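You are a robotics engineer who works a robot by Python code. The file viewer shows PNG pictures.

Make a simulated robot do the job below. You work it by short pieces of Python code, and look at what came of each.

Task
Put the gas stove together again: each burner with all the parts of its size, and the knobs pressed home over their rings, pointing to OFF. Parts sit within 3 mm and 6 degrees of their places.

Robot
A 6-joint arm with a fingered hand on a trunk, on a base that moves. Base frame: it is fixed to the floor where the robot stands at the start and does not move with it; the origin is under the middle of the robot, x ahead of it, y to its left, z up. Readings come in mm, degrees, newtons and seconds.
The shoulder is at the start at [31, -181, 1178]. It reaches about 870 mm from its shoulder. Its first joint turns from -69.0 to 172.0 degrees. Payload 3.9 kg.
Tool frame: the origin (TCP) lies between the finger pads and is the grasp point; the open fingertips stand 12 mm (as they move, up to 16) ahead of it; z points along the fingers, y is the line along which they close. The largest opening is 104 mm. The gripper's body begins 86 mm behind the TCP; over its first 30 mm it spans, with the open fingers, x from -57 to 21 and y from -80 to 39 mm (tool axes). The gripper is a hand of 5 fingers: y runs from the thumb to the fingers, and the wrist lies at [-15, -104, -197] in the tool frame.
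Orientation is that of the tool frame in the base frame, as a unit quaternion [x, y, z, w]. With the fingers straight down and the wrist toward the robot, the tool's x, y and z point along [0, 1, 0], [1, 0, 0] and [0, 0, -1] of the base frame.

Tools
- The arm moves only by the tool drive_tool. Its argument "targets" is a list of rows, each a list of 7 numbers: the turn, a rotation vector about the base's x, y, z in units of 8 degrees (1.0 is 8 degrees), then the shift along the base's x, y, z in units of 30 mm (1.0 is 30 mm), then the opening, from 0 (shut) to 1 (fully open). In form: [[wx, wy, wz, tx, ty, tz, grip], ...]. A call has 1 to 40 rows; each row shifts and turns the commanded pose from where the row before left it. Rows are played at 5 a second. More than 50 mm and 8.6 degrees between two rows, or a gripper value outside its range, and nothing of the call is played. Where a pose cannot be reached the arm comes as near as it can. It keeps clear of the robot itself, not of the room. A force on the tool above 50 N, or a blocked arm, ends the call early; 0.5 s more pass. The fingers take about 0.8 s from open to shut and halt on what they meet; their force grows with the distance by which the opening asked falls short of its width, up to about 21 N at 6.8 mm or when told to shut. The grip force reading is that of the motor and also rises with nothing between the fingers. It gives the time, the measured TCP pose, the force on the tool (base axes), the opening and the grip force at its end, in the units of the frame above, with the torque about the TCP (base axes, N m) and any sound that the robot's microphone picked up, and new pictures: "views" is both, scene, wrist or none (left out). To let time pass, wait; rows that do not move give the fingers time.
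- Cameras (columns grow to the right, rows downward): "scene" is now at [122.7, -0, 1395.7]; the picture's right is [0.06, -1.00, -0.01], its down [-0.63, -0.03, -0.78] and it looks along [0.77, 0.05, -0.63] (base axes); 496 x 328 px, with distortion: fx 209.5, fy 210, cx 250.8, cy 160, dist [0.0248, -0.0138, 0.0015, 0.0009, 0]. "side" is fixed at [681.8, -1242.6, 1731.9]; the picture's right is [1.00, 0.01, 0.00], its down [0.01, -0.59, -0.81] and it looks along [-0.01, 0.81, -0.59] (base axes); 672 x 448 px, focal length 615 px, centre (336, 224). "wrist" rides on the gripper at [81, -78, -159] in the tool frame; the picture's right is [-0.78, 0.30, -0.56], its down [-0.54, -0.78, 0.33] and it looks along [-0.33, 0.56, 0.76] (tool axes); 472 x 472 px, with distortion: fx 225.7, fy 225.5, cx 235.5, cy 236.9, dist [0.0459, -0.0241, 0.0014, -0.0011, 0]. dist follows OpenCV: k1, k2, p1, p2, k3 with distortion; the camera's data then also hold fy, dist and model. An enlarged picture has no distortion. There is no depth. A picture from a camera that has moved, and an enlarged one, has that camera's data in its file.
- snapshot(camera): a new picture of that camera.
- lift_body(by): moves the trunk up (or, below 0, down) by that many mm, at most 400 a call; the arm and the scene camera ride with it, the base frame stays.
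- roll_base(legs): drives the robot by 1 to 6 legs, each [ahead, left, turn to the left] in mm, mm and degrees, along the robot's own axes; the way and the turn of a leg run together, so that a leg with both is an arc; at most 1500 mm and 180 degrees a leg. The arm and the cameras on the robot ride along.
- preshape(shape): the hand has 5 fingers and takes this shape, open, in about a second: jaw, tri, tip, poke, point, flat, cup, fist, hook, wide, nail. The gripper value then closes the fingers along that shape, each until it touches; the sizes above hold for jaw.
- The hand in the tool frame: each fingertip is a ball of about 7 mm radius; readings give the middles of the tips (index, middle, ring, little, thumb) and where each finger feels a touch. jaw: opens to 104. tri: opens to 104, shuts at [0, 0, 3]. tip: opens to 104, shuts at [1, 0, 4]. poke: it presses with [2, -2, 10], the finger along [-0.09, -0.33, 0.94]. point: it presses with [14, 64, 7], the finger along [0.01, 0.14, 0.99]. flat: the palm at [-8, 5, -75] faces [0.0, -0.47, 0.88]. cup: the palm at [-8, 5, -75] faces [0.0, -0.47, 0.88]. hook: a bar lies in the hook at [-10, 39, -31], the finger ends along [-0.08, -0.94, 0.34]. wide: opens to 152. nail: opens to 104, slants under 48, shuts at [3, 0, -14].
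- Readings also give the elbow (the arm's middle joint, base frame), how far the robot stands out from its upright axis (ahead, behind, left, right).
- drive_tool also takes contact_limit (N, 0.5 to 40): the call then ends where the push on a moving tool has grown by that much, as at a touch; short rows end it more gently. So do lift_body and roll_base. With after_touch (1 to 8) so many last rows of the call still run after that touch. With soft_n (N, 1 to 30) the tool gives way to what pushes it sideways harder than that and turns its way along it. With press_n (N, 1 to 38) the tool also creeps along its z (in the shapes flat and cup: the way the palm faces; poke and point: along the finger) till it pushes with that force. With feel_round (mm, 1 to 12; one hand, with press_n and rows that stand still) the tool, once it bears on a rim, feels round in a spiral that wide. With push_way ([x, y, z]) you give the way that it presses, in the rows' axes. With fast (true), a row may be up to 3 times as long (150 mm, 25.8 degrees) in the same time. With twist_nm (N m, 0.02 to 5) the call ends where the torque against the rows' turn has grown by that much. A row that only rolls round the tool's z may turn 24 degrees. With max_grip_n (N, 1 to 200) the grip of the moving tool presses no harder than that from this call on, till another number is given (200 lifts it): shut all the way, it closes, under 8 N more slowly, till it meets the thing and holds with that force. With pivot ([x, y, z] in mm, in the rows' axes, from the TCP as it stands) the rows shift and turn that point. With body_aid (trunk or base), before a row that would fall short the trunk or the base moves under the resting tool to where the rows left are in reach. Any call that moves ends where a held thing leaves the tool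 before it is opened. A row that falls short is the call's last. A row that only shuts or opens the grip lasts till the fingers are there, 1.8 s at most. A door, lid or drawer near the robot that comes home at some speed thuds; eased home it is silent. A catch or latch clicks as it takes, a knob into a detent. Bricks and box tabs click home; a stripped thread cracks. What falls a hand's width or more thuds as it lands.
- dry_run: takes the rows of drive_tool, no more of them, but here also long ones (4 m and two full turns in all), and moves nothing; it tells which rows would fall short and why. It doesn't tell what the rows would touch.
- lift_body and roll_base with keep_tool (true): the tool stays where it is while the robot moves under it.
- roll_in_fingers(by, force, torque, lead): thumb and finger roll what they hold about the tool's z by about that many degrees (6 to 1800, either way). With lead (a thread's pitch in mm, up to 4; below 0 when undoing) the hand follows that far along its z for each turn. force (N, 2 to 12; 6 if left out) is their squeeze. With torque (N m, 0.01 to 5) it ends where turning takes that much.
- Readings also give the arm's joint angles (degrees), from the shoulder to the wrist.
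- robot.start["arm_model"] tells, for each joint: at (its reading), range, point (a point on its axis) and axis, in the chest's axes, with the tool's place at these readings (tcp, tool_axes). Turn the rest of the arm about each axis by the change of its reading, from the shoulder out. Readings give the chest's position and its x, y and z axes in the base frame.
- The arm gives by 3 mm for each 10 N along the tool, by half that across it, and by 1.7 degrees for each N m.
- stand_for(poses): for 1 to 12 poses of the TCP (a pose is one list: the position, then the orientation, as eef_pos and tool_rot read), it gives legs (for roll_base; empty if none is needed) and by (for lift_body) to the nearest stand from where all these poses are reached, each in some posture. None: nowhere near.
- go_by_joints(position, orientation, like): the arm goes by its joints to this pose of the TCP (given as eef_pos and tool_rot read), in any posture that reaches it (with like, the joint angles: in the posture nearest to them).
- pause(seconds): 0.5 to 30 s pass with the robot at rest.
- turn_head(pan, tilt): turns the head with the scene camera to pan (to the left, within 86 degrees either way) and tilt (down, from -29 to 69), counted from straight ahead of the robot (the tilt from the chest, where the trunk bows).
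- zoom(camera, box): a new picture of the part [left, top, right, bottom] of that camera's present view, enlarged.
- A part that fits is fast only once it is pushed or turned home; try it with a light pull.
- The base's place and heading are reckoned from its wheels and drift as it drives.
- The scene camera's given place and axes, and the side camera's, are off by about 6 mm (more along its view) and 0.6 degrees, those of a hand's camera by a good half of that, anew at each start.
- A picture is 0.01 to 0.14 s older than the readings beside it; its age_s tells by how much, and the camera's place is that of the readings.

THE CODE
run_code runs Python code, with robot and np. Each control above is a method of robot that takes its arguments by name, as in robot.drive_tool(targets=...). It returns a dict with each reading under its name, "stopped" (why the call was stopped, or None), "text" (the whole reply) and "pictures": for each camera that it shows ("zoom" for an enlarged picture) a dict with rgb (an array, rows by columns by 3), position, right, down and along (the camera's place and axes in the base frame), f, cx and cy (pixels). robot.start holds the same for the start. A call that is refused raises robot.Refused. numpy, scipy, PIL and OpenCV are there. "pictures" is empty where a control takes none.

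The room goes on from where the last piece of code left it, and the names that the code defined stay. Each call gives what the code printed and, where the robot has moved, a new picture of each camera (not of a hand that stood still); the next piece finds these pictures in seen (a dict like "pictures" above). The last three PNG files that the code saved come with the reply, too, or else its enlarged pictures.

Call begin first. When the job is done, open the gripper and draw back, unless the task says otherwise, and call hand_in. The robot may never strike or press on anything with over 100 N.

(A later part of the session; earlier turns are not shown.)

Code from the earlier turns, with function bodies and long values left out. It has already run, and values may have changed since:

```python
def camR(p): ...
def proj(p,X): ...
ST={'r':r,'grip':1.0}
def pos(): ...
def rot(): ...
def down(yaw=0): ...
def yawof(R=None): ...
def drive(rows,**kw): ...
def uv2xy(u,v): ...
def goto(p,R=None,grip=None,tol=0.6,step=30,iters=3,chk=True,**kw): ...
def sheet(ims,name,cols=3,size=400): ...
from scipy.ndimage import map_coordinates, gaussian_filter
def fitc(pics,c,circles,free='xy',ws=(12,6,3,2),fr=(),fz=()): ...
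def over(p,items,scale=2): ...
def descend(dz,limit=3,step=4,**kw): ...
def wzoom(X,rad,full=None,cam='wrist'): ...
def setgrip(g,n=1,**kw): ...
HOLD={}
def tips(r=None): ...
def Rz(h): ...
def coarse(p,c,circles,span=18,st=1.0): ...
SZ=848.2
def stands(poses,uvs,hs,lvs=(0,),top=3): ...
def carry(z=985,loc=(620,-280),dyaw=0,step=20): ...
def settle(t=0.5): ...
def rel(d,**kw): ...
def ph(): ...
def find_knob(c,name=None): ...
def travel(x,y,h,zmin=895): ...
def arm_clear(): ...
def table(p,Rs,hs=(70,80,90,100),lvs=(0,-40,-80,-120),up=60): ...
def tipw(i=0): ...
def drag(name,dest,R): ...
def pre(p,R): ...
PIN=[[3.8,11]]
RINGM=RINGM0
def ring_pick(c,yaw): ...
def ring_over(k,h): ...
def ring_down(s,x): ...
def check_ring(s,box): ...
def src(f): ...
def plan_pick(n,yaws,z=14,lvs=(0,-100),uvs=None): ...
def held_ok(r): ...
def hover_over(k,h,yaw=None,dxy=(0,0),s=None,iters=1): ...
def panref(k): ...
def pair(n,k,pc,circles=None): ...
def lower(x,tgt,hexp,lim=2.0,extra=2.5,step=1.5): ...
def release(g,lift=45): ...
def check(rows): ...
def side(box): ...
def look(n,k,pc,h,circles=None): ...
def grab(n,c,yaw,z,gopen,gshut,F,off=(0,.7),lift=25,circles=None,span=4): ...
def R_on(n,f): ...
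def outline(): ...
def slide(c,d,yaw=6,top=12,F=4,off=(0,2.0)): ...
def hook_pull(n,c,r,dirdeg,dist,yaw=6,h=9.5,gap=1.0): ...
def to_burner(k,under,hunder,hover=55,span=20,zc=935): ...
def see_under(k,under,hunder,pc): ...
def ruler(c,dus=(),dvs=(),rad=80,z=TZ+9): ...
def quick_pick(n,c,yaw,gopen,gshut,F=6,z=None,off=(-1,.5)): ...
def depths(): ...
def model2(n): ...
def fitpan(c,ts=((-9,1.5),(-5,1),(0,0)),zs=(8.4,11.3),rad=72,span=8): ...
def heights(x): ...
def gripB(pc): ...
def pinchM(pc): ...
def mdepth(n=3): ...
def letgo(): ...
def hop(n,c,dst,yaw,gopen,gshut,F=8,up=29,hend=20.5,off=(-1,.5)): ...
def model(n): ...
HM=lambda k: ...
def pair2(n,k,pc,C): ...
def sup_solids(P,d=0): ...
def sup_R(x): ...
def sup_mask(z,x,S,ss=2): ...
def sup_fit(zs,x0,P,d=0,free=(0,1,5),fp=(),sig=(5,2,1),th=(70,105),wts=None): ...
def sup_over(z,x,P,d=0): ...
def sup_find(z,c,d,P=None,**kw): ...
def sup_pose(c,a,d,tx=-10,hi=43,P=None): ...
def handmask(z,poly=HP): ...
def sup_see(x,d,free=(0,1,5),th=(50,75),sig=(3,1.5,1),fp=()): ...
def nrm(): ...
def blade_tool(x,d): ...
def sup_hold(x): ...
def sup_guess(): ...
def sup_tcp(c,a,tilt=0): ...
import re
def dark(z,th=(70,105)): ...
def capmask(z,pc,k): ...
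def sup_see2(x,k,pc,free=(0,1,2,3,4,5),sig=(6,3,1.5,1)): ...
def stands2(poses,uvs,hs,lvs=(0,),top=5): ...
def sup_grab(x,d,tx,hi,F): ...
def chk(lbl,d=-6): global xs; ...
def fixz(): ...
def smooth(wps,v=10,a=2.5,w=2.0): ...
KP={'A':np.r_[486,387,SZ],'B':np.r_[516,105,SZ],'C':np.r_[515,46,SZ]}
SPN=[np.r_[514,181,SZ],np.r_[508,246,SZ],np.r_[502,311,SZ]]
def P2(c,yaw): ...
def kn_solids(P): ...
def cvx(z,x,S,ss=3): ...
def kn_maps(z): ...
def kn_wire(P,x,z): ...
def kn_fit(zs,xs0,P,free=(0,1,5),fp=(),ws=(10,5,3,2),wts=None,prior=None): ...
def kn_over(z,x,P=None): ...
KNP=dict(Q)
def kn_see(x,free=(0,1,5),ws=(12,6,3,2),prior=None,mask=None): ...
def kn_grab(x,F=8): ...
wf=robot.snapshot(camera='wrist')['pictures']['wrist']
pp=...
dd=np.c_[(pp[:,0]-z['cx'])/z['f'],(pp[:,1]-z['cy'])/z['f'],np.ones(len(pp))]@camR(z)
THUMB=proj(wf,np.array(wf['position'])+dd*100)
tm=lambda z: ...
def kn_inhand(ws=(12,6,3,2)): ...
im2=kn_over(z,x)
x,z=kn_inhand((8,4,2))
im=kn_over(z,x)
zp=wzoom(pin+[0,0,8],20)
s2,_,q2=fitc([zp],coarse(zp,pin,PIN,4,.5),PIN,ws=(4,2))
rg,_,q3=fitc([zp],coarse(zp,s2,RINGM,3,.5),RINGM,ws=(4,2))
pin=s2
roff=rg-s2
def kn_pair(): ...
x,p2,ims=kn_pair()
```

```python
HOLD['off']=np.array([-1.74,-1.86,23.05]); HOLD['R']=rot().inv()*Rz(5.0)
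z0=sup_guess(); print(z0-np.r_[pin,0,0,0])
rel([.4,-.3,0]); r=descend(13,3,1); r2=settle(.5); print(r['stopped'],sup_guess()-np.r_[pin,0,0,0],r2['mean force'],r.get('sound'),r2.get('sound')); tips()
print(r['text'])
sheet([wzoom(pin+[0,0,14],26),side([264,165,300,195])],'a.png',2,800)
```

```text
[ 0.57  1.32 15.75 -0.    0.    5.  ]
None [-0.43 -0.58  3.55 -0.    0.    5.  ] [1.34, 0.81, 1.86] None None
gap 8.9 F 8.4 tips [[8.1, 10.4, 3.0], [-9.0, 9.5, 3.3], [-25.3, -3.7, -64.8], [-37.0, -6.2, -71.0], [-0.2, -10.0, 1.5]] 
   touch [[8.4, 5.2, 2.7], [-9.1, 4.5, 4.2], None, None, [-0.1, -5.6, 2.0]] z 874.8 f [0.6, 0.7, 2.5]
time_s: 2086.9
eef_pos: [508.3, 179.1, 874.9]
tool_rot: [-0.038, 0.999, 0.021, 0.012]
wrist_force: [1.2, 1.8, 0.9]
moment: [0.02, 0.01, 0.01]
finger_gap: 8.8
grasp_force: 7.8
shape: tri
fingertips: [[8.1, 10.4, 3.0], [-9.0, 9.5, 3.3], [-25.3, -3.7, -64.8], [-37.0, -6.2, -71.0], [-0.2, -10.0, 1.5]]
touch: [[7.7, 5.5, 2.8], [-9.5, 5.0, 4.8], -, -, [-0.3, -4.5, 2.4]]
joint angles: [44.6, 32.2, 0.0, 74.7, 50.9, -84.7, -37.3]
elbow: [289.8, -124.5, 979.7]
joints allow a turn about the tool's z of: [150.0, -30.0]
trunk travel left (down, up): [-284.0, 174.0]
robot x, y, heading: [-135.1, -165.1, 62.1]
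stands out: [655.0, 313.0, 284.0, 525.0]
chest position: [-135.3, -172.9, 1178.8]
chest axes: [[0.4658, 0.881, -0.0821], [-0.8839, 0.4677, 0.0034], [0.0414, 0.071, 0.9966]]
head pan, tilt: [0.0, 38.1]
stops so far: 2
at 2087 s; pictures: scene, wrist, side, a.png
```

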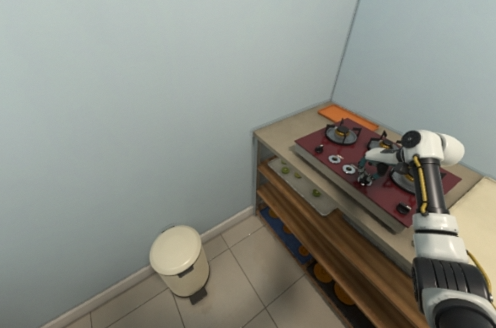

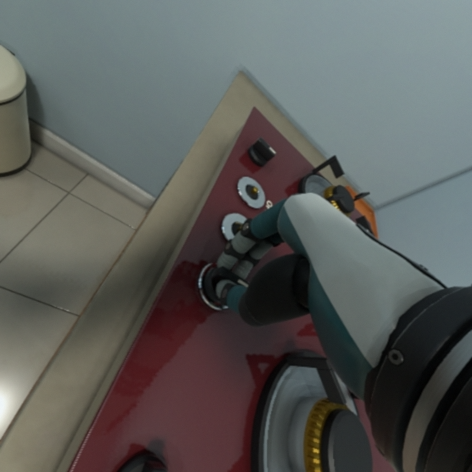

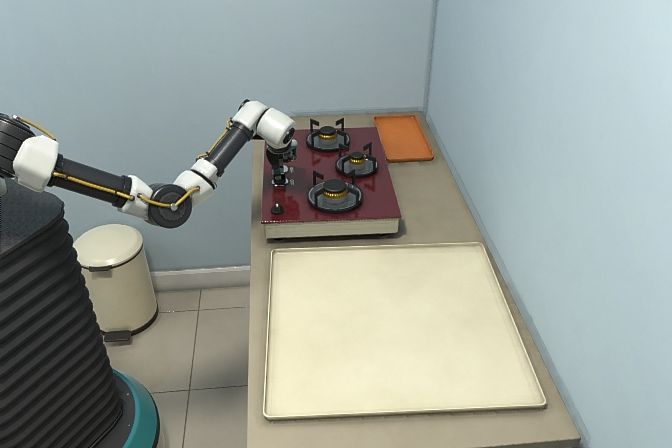

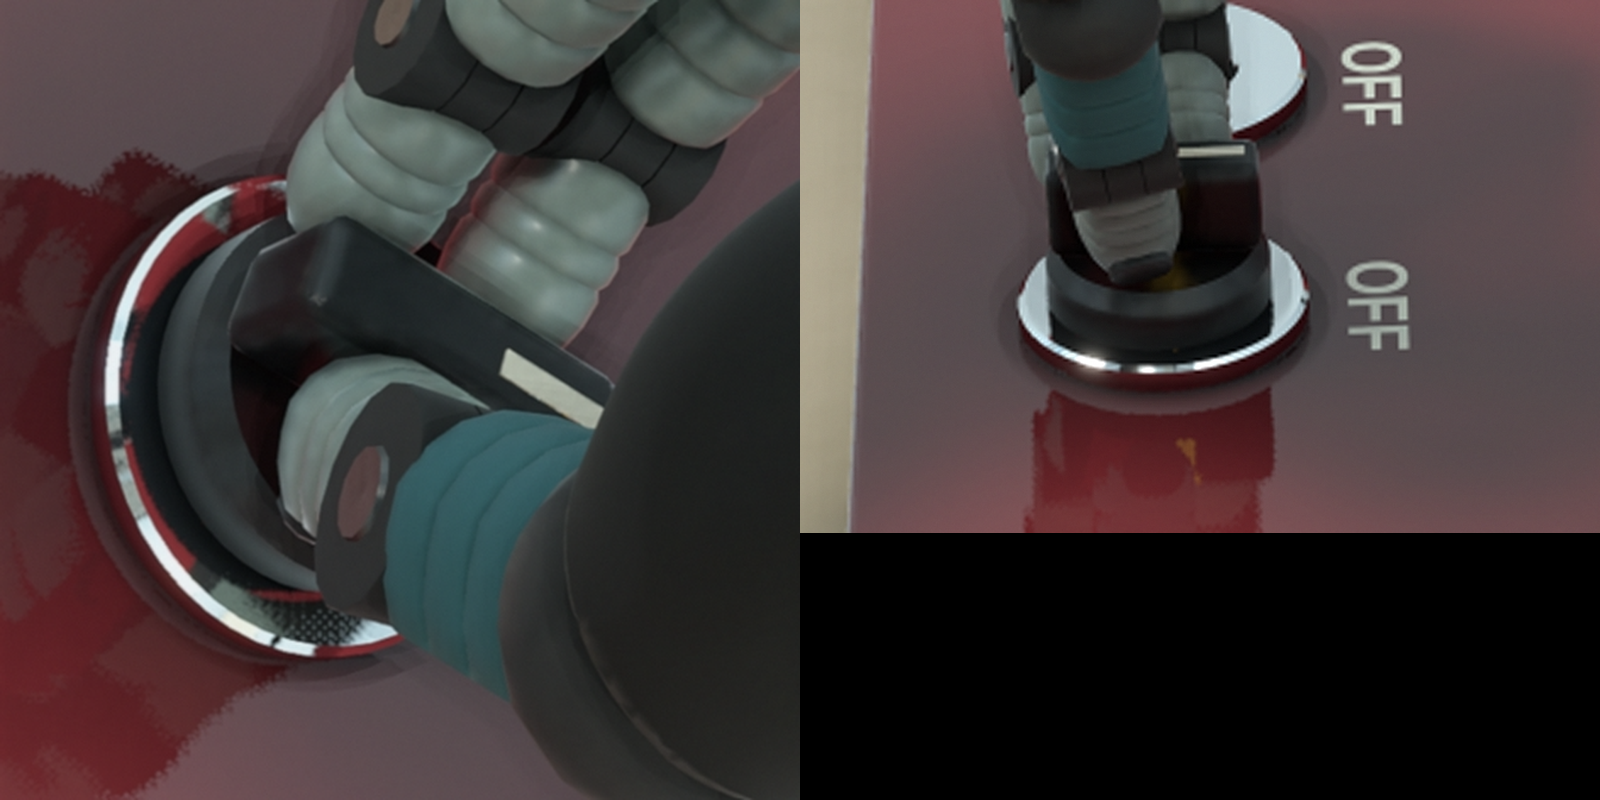

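```python
def kn_on(pin,a=4.6,h=5,mask=None):
    """knob on its pin: ring first, then height and heading"""
    z=wzoom(pin+[0,0,12],24); RM=[[22.3,2,(-80,80)],[21.3,3,(-100,100)]]
    rg,_,q3=fitc([z],coarse(z,pin+roff,RM,3,.5),RM,ws=(4,2)); p=rg-roff
    w=None if mask is None else [mask(z)]
    best=None
    for hh in (h-2,h,h+2):
        xs,_,e=kn_fit([z],[np.r_[p[:2],SZ+hh,0,0,a]],KNP,free=(0,1,2,3,4,5),ws=(6,3,2),wts=w,prior=np.array([3,3,0,.7,.7,0]))
        if best is None or e[0]/e[1]<best[1][0]/best[1][1]: best=(xs[0],e)
    x=best[0]; print('knob-pin',(x-np.r_[p,0,0,0]).round(2),best[1],'pin',p[:2]); return x,kn_over(z,x)
x,im=kn_on(pin,mask=tm)
sheet([im],'a.png',1,900)
```

```text
knob-pin [-0.4   0.12  3.18 -0.83  0.49  5.97] (0.22, 64) pin [511.82 180.19]
at 2087 s; pictures: a.png
```

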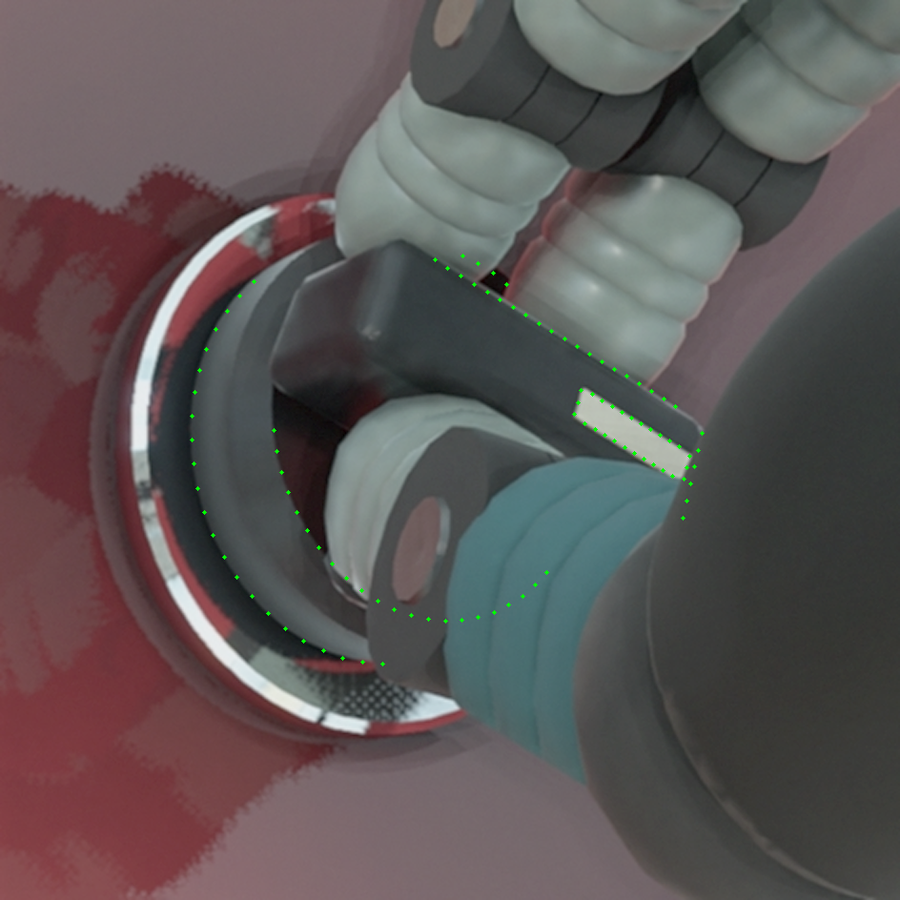

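```python
def snd(r): return [l for l in r['text'].split('\n') if re.search('sound|click|hear|sank|press|felt|stopp',l)]
drive([[0,0,-1.2/8,0,0,0,ST['grip']]],pivot=[float(a) for a in np.r_[x[:2]-pos()[:2],0]])
r=setgrip(0,3,max_grip_n=16); print(snd(r)); z0=pos()[2]; s0=side([264,165,300,195])
r=drive([[0,0,0,0,0,0,0.]]*12,press_n=12); print(snd(r),pos()[2]-z0,r['wrist_force'],r.get('mean force')); tips()
s1=side([264,165,300,195])
x,im=kn_on(pin,h=4,mask=tm)
sheet([s0,s1,im],'a.png',3,660)
```

```text
[]
['heard: snap'] -0.2999999999999545 [-0.1, 0.3, 12.0] [0.29, 0.23, 10.6]
gap 8.4 F 15.7 tips [[8.6, 9.4, 3.6], [-7.6, 9.9, 3.2], [-25.3, -3.7, -64.8], [-37.0, -6.2, -71.0], [1.0, -9.1, 2.2]] 
   touch [[8.7, 6.0, 3.1], [-7.8, 5.7, 2.7], None, None, [1.4, -5.4, 3.0]] z 873.0 f [-0.1, 0.3, 12.0]
knob-pin [-0.13  0.23  3.87 -0.17  0.5   4.11] (0.24, 68) pin [511.49 180.07]
at 2091 s; pictures: scene, wrist, side, a.png
```

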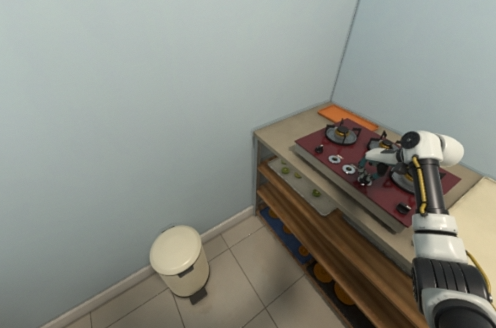

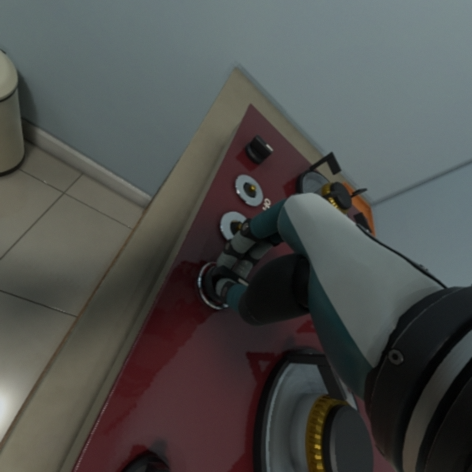

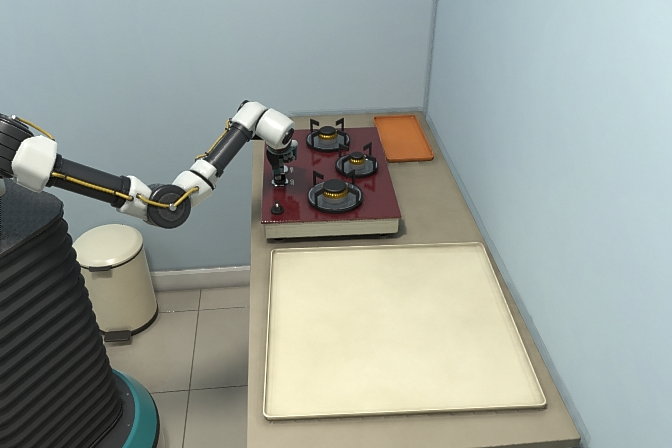

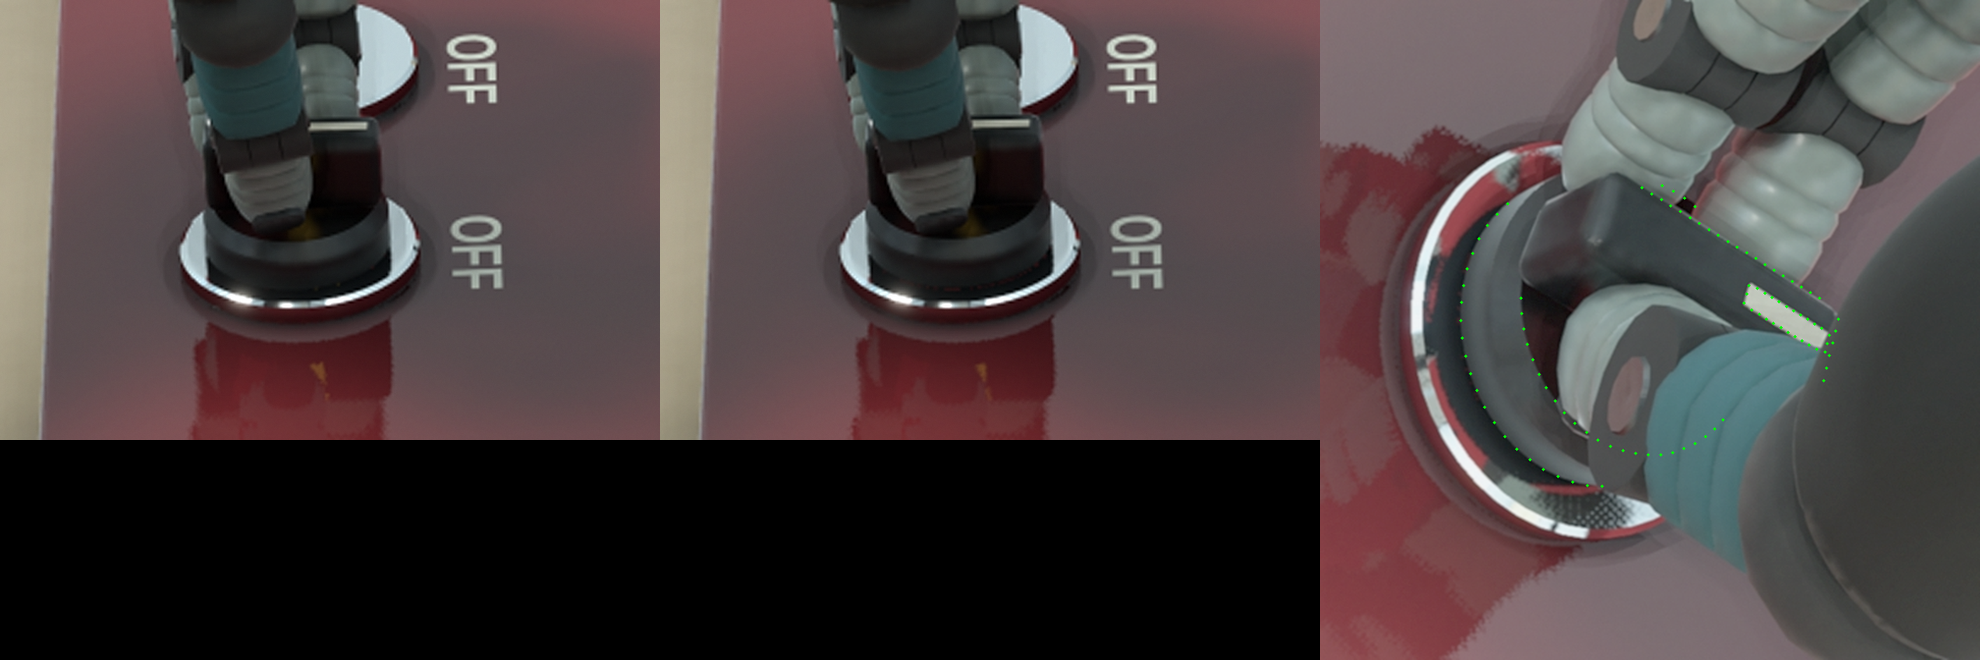

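```python
def unload(tol=.8):
    for i in range(6):
        f=np.array(settle(.5)['mean force'])
        if abs(f[2])<tol: break
        rel([0,0,float(np.clip(f[2]*.22,-1,2.5))])
    return f
def pulltest():
    f=unload(); out=[round(f[2],1)]
    for i in range(4):
        r=rel([0,0,.5]); r2=settle(.5); out.append(r2['mean force'][2]); out+=snd(r)
        if r2['mean force'][2]<-1.6: break
    print('pull',out); f=unload(); return out
pulltest()
drive([[0,0,0,0,0,0,g_] for g_ in (.1,.14,.2,.25,.25,.25)]); tips(); rel([0,0,45],step=8); rel([25,5,0]); settle()
x,im=kn_on(pin,h=4)
sheet([im,side([264,165,300,195])],'a.png',2,800)
```

```text
pull [1.2, -0.24, -0.07, -0.69, -1.88]
gap 27.2 F 0.1 tips [[9.1, 20.1, 4.1], [-9.0, 19.5, 4.3], [-25.5, -7.0, -55.1], [-37.8, -8.4, -62.9], [-0.2, -20.9, 2.7]] 
   touch None z 876.0 f [0.4, 0.6, 0.1]
knob-pin [-0.25  0.07  5.69  0.52 -0.3   2.4 ] (0.21, 107) pin [511.94 179.01]
at 2111 s; pictures: scene, wrist, side, a.png
```

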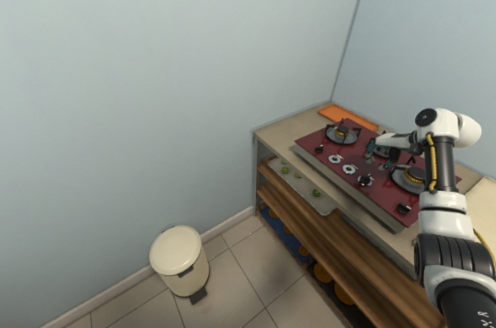

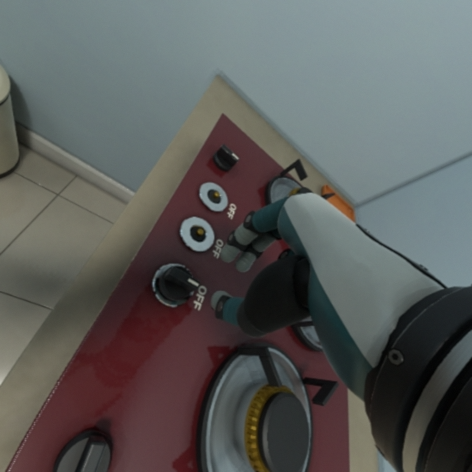

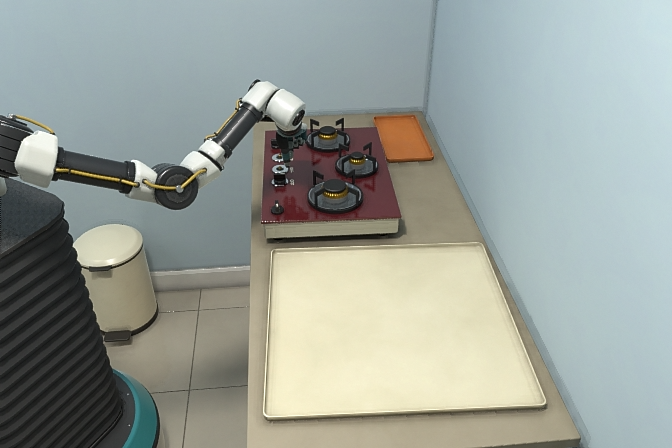

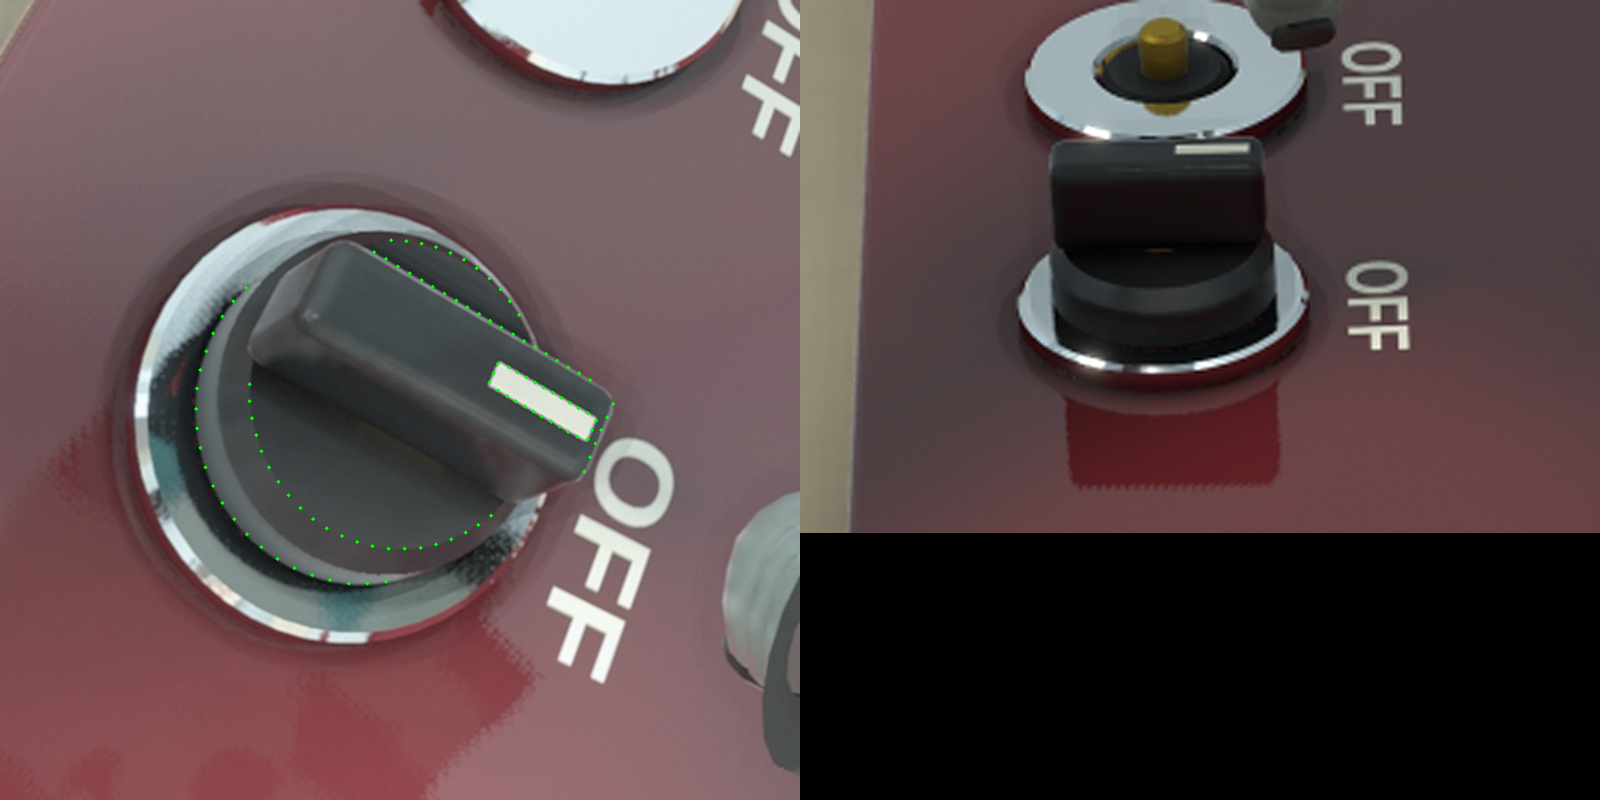

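```python
U=[(u,v) for u in (-220,-180,-140,-100) for v in (-180,-120,-60,0)]
print('C'); o=stands(P2(KP['C'],9),U,[26,32,38,44,50,56],top=3)
print('SP1'); o1=stands(P2(SPN[1],95),U,[56,62,68,74],top=3)
```

```text
C
   (27.6, -220, 0, 32, 0, [([48.0, 7.0, 70.0, -6.0, -79.0, 19.0], 226), ([54.0, 8.0, 73.0, -6.0, -87.0, 17.0], 295)])
   (27.1, -220, -180, 50, 0, [([50.0, 11.0, 65.0, -13.0, -79.0, 34.0], 226), ([55.0, 11.0, 68.0, -13.0, -88.0, 31.0], 295)])
   (26.7, -220, -60, 38, 0, [([48.0, 8.0, 70.0, -9.0, -79.0, 24.0], 226), ([53.0, 9.0, 73.0, -9.0, -88.0, 22.0], 295)])
SP1
   (27.6, -180, -120, 74, 0, [([46.0, 44.0, 60.0, 58.0, -80.0, -41.0], 133), ([51.0, 46.0, 65.0, 58.0, -87.0, -36.0], 184)])
   (26.7, -140, -180, 74, 0, [([49.0, 36.0, 62.0, 49.0, -80.0, -36.0], 128), ([54.0, 38.0, 67.0, 49.0, -88.0, -32.0], 178)])
   (26.6, -140, -60, 68, 0, [([33.0, 46.0, 81.0, 63.0, -81.0, -32.0], 121), ([39.0, 48.0, 84.0, 65.0, -88.0, -27.0], 172)])
at 2111 s; pictures: none, as the robot has not moved
```

```python
carry(z=990,dyaw=0)
bb=uv2xy(-200,-170); travel(bb[0],bb[1],50)
cC=np.r_[515,42,SZ]; R=down(9); print(pre(cC+[0,0,21],R))
goto(cC+[0,0,120],down(25),iters=0); goto(cC+[0,0,70]+R.apply([-22,-8,0]),R,iters=1); settle()
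kc,ka,im=find_knob(cC)
x,z=kn_see(np.r_[kc,0,0,ka],ws=(10,5,3,2))
sheet([im,kn_over(z,x)],'a.png',2,700)
```

```text
base [-183.7 -190.6   49.9]
(0.0, 31, 226, array([ 177., -148.,  947.]), 467)
knob at [515.69  46.49 848.2 ] points -80.8 mark [ 2.32 10.94]
knob [515.75  46.76   0.     0.     0.   -81.16] (0.27, 105)
at 2120 s; pictures: scene, wrist, side, a.png
```

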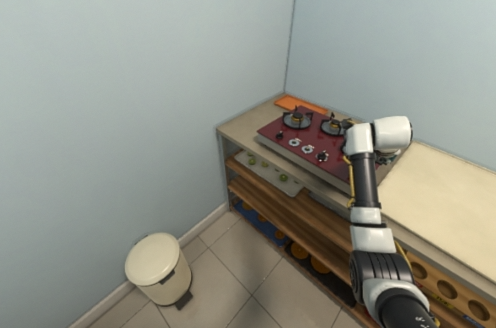

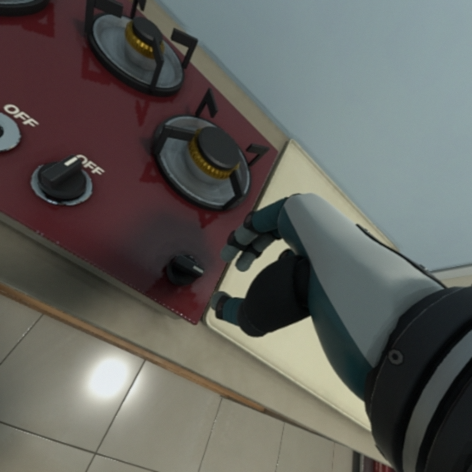

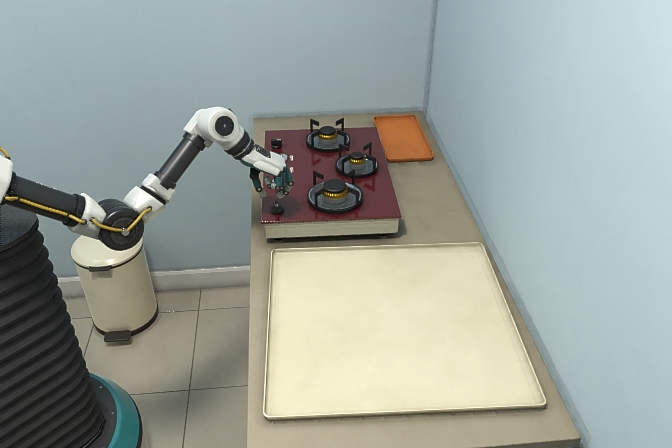

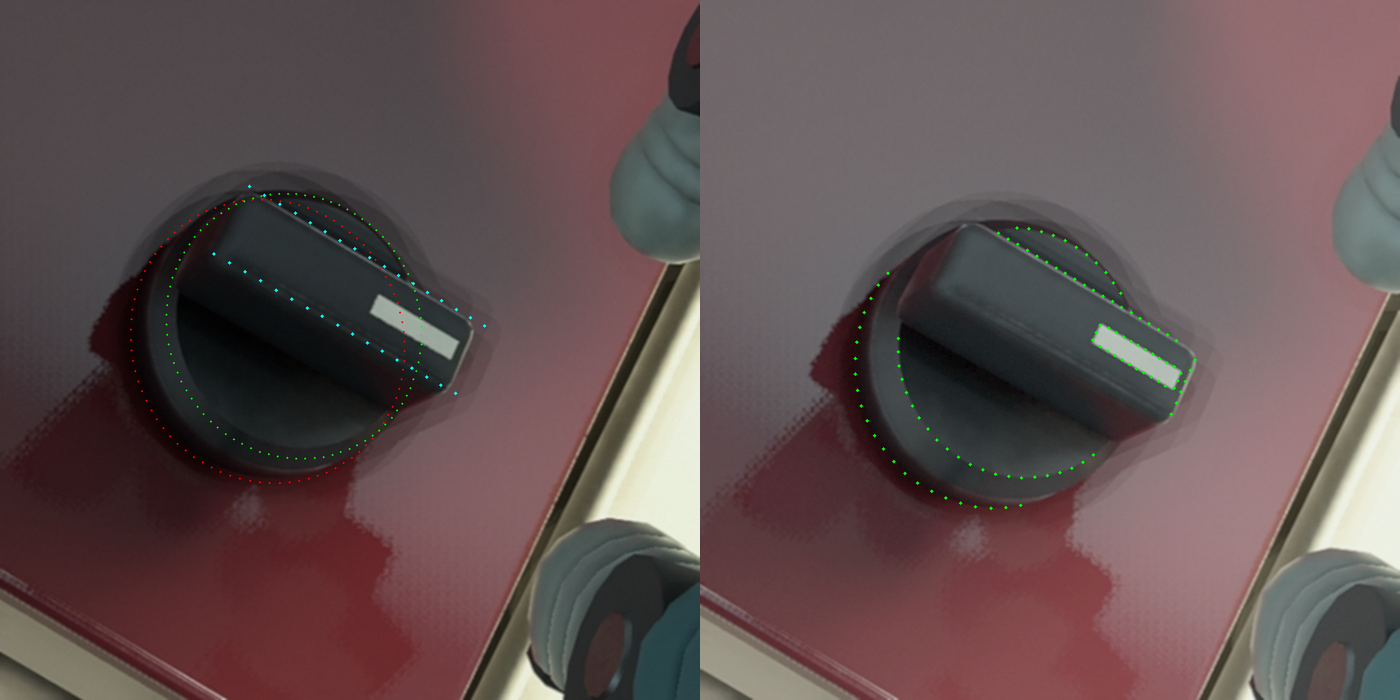

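```python
def kn_score(z,x,w):
    X,T,Wt=kn_wire(KNP,x,z); R=sup_R(x); U=proj(z,x[:3]+R.apply(X)); t=proj(z,x[:3]+R.apply(X+T*.1))-U; t/=np.linalg.norm(t,axis=1)[:,None]; N=np.c_[t[:,1],-t[:,0]]
    g=gaussian_filter(255*(np.asarray(z['rgb'],float)/255)**.6,(1,1,0)); A=U+N;B=U-N
    d=np.linalg.norm(np.stack([map_coordinates(g[...,k],[A[:,1],A[:,0]],order=1)-map_coordinates(g[...,k],[B[:,1],B[:,0]],order=1) for k in range(3)],1),axis=1)
    return float((np.sqrt(d)*Wt*map_coordinates(w,[U[:,1],U[:,0]],order=1)).sum())
def kn_inhand(starts=((0,0),(0,1.3),(0,-1.3),(1.3,0),(-1.3,0))):
    g=sup_guess(); z=wzoom(g[:3]+[0,0,12],24); w=tm(z); C=[]
    for a,b in starts:
        g2=g.copy(); g2[:3]+=rot().apply([a,b,0])
        xs,_,e=kn_fit([z],[g2],KNP,free=(0,1,2,3,4,5),ws=(8,4,2),wts=[w],prior=np.array([0,0,1.5,.5,.5,0])); C.append((kn_score(z,xs[0],w),xs[0],e))
    s,x,e=max(C,key=lambda a:a[0]); sup_hold(x); print('knob',(x-[0,0,SZ,0,0,0]).round(2),e,round(s),'in tool',HOLD['off'].round(2),'turn',round(x[5]-yawof(rot())+90,1)); return x,z
xk,im=kn_grab(x)
x,z=kn_inhand()
sheet([im,kn_over(z,x),side([258,180,298,216])],'a.png',3,660)
```

```text
knob [516.04  45.4    0.     0.     0.   -81.32] (0.25, 104)
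gap 9.2 F 7.7 tips [[8.2, 9.8, 3.4], [-8.3, 9.9, 3.5], [-24.7, -5.5, -66.3], [-37.2, -6.3, -70.7], [0.1, -10.3, 1.8]] 
   touch [[8.8, 5.1, 4.0], [-8.7, 4.8, 3.2], None, None, [-0.7, -4.5, 2.9]] z 869.3 f [0.1, -0.3, 0.1]
   mean [0.06, 0.31, 0.61] tips over foot [17.7  17.68 19.26]
gap 7.6 F 8.5 tips [[8.7, 8.7, 4.1], [-9.7, 9.6, 3.2], [-24.6, -4.5, -64.2], [-37.2, -6.3, -70.7], [-1.4, -11.1, 2.8]] 
   touch [[8.3, 4.3, 4.3], [-10.0, 5.4, 3.7], None, None, [-0.1, -5.2, 3.1]] z 892.6 f [0.2, 0.0, 0.0]
[-0.11, 0.0, 0.06]
knob [514.97  46.42  23.07  -2.29  -0.34 -80.73] (0.38, 61) 393 in tool [ 0.06 -2.34 21.32] turn 0.7
at 2134 s; pictures: scene, wrist, side, a.png
```

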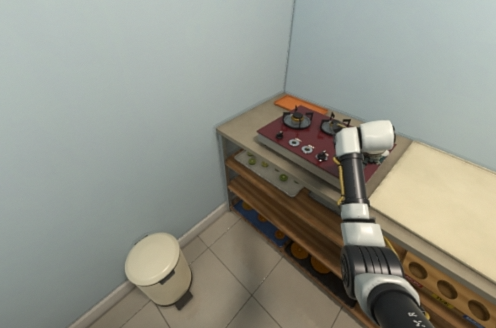

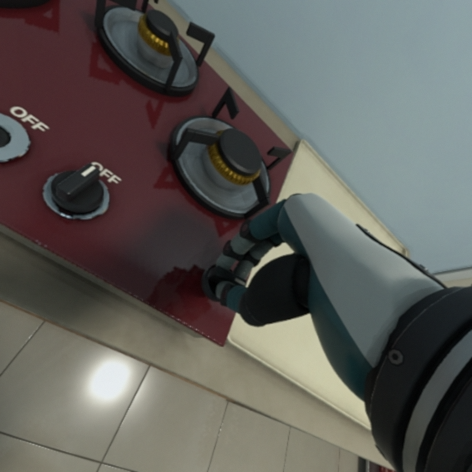

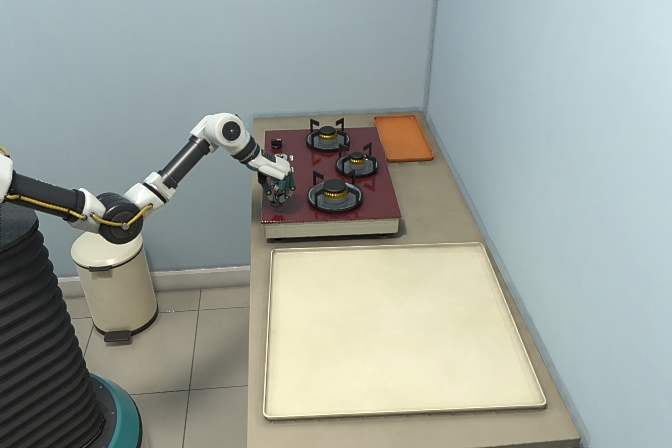

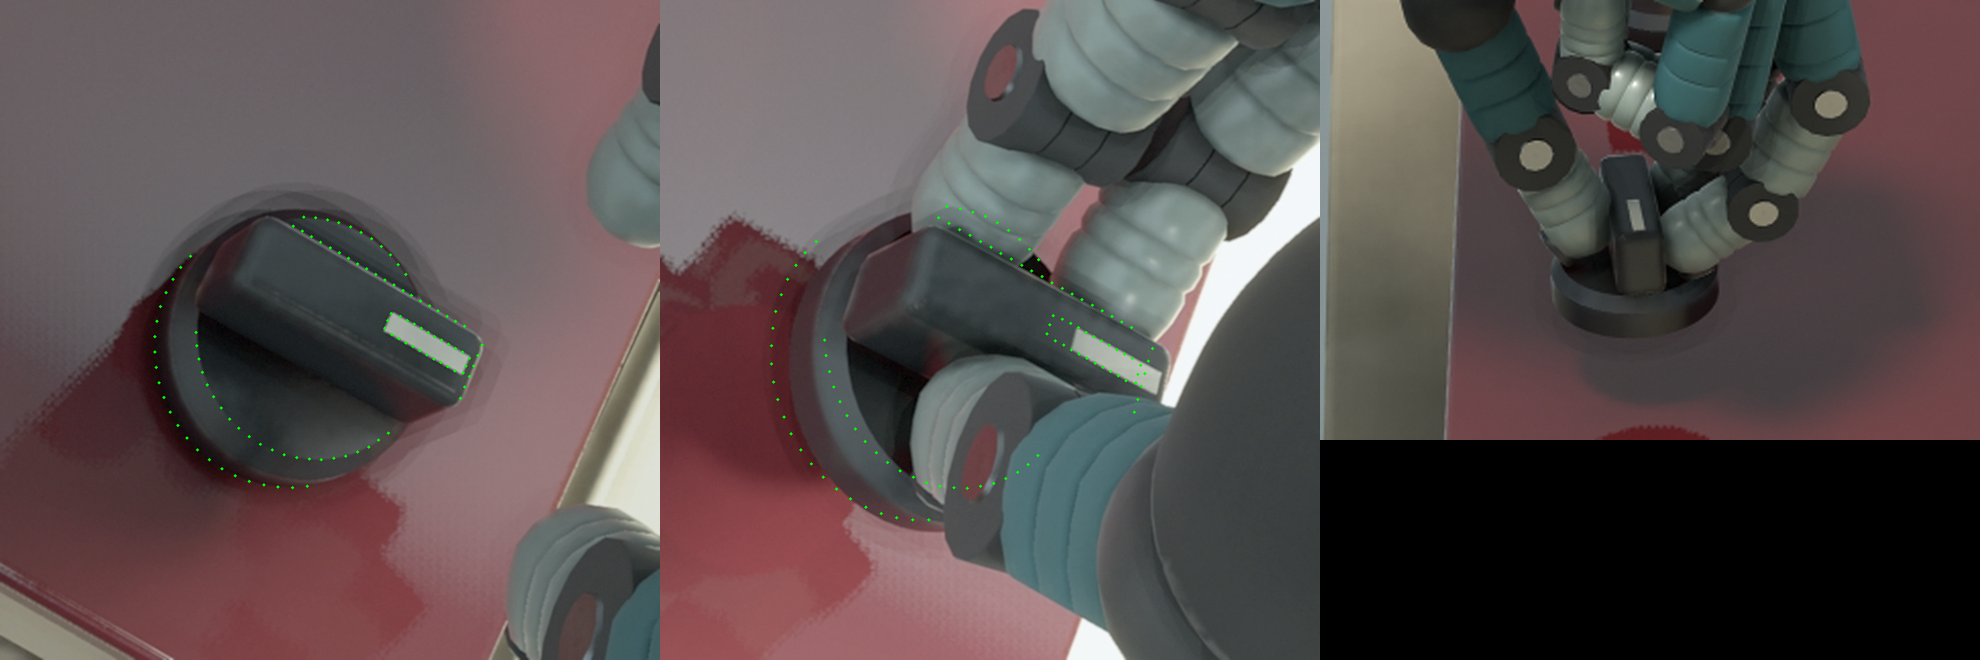

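```python
def kn_coarse(z,g,w,span=4.5,angs=(-3,0,3)):
    im=gaussian_filter(255*(np.asarray(z['rgb'],float)/255)**.6,(2,2,0)); gx=np.gradient(im,axis=1); gy=np.gradient(im,axis=0); best=(-1,None)
    o=np.arange(-span,span+.01,.3); D=np.array([(a,b,0) for a in o for b in o])
    for an in angs:
        x=g.copy(); x[5]+=an; X,T,Wt=kn_wire(KNP,x,z); R=sup_R(x); P=x[:3]+R.apply(X); U=proj(z,P); t=proj(z,x[:3]+R.apply(X+T*.1))-U; t/=np.linalg.norm(t,axis=1)[:,None]
        U=proj(z,(P[None]+D[:,None]).reshape(-1,3)); N=np.tile(np.c_[t[:,1],-t[:,0]],(len(D),1)); co=[U[:,1],U[:,0]]; al=0;ac=0
        for k in range(3):
            a=map_coordinates(gx[...,k],co,order=1); b=map_coordinates(gy[...,k],co,order=1); al=al+(a*N[:,0]+b*N[:,1])**2; ac=ac+(a*N[:,1]-b*N[:,0])**2
        s=(np.sqrt(np.maximum(np.sqrt(al)-1.5*np.sqrt(ac),0))*(1 if w is None else map_coordinates(w,co,order=1))).reshape(len(D),-1)@Wt
        if s.max()>best[0]: x[:3]+=D[s.argmax()]; best=(s.max(),x)
    return best[1]
def kn_inhand():
    g=sup_guess(); z=wzoom(g[:3]+[0,0,12],24); w=tm(z); g=kn_coarse(z,g,w)
    xs,_,e=kn_fit([z],[g],KNP,free=(0,1,2,3,4,5),ws=(5,3,2),wts=[w],prior=np.array([0,0,1.5,.5,.5,0])); x=xs[0]; sup_hold(x)
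    print('knob',(x-[0,0,SZ,0,0,0]).round(2),e,'in tool',HOLD['off'].round(2),'turn',round(x[5]-yawof(rot())+90,1)); return x,z
HOLD['R']=rot().inv()*Rz(-81.3)
x,z=kn_inhand(); im=kn_over(z,x)
rel([0,0,45],step=10); carry(z=960,loc=(640,-330),dyaw=18)
bb=uv2xy(-160,-120); travel(bb[0],bb[1],70); tips()
pin=np.r_[506,246,SZ]; p,R=sup_tcp(pin+[30,0,45],4.6); print(pre(p,R),pre(p-[30,0,42],R))
smooth([(p+[0,0,30],R),(p,R)],v=16,a=4,w=4); settle()
zp=wzoom(pin+[0,0,8],26); s2,_,q2=fitc([zp],coarse(zp,pin,PIN+[[21.3,3]],14,.5),PIN,ws=(4,2)); print(s2,q2)
x,z=kn_inhand()
sheet([im,kn_over(z,x),over(zp,[(s2,PIN)])],'a.png',3,660)
```

```text
knob [514.92  44.38  23.     0.29   0.93 -78.14] (0.21, 77) in tool [-1.96 -2.7  21.4 ] turn 3.3
base [-144.3 -133.8   69.4]
gap 6.9 F 7.8 tips [[8.0, 8.5, 4.2], [-8.8, 10.3, 4.1], [-24.6, -4.5, -64.2], [-37.2, -6.3, -70.7], [0.3, -12.0, 3.2]] 
   touch [[8.1, 4.8, 3.8], [-10.0, 3.9, 4.9], None, None, [-0.1, -5.9, 2.7]] z 961.2 f [0.4, 0.0, 0.0]
(0.0, 31, 162, array([ 307.,  -44., 1028.]), 407) (0.0, 34, 123, array([294., -68., 992.]), 404)
[507.42 245.24 848.2 ] (0.47, 119, 120)
knob [533.23 250.    45.9   -0.49   1.65   4.76] (0.28, 74) in tool [-0.57  1.56 20.63] turn 3.3
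at 2145 s; pictures: scene, wrist, side, a.png
```

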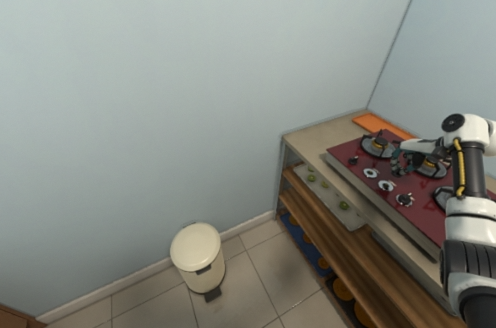

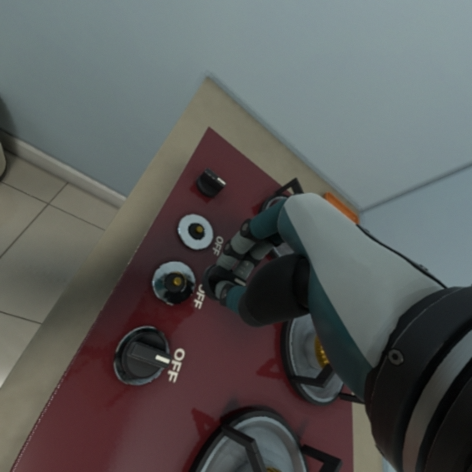

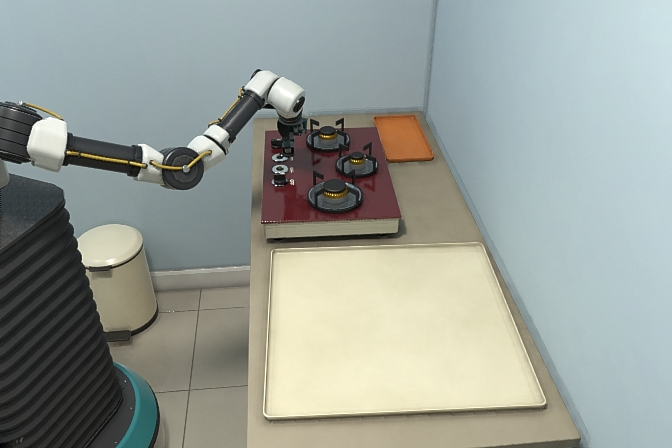

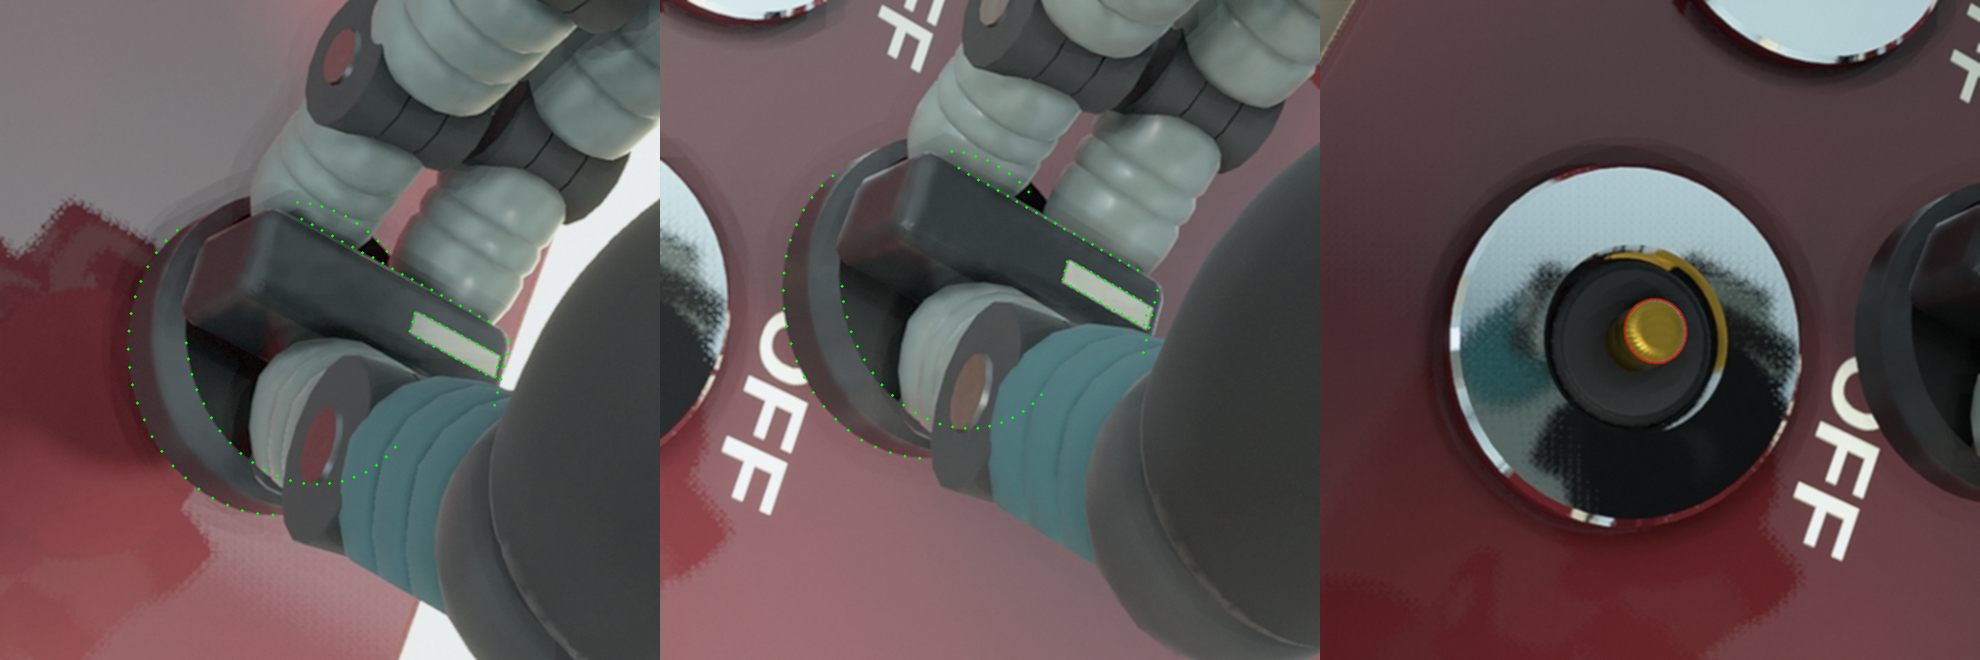

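```python
pin=s2; roff=np.zeros(3)
t2=pin+[-5.3,66,0]; z2=wzoom(t2+[0,0,8],26); s3,_,q2=fitc([z2],coarse(z2,t2,PIN,5,.5),PIN,ws=(4,2))
RM=[[21.3,3]]
t0=pin+[5.3,-66,0]; z0_=wzoom(t0+[0,0,8],28); r0,_,q0=fitc([z0_],coarse(z0_,t0,RM,5,.5),RM,ws=(4,2))
d=s3-pin; d2=s3-r0; print('row normal',np.degrees(np.arctan2(d[1],d[0]))-90,np.degrees(np.arctan2(d2[1],d2[0]))-90,np.linalg.norm(d),np.linalg.norm(d2),q0)
g=kn_coarse(z0_,np.r_[r0[:2],SZ+4.5,0,0,4],None,2); xb,_,e=kn_fit([z0_],[g],KNP,free=(0,1,2,5),ws=(5,3,2),prior=np.array([0,0,1,0,0,0])); print('knob B',xb[0]-np.r_[r0,0,0,0],e)
imB=kn_over(z0_,xb[0])
smooth([sup_tcp(pin+[28,0,20],4.6)],v=6); settle()
x,z=kn_inhand(); im=kn_over(z,x)
zp=wzoom(pin+[0,0,8],20); s2,_,q2=fitc([zp],coarse(zp,pin,PIN,4,.5),PIN,ws=(4,2)); print(s2,q2)
rg,_,q3=fitc([zp],coarse(zp,s2,RINGM,3,.5),RINGM,ws=(4,2)); print('ring-pin',rg-s2,q3,'knob-pin',x[:3]-s2)
sheet([imB,im,over(zp,[(s2,PIN),(rg,RINGM)]),side([266,153,302,183])],'a.png',2,700)
```

```text
row normal 4.362430681413244 4.420747596963508 66.99626060154354 134.15747732094974 (0.33, 66, 74)
knob B [-0.42  0.32  6.32  0.    0.    1.7 ] (0.2, 108)
knob [535.25 243.52  20.33   2.3   -1.06   3.42] (0.28, 76) in tool [ 0.93 -0.26 21.45] turn 2.4
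[507.07 243.61 848.2 ] (0.44, 112, 117)
ring-pin [0.43 1.03 0.  ] (0.51, 210, 255) knob-pin [28.18 -0.1  20.33]
at 2147 s; pictures: scene, wrist, side, a.png
```

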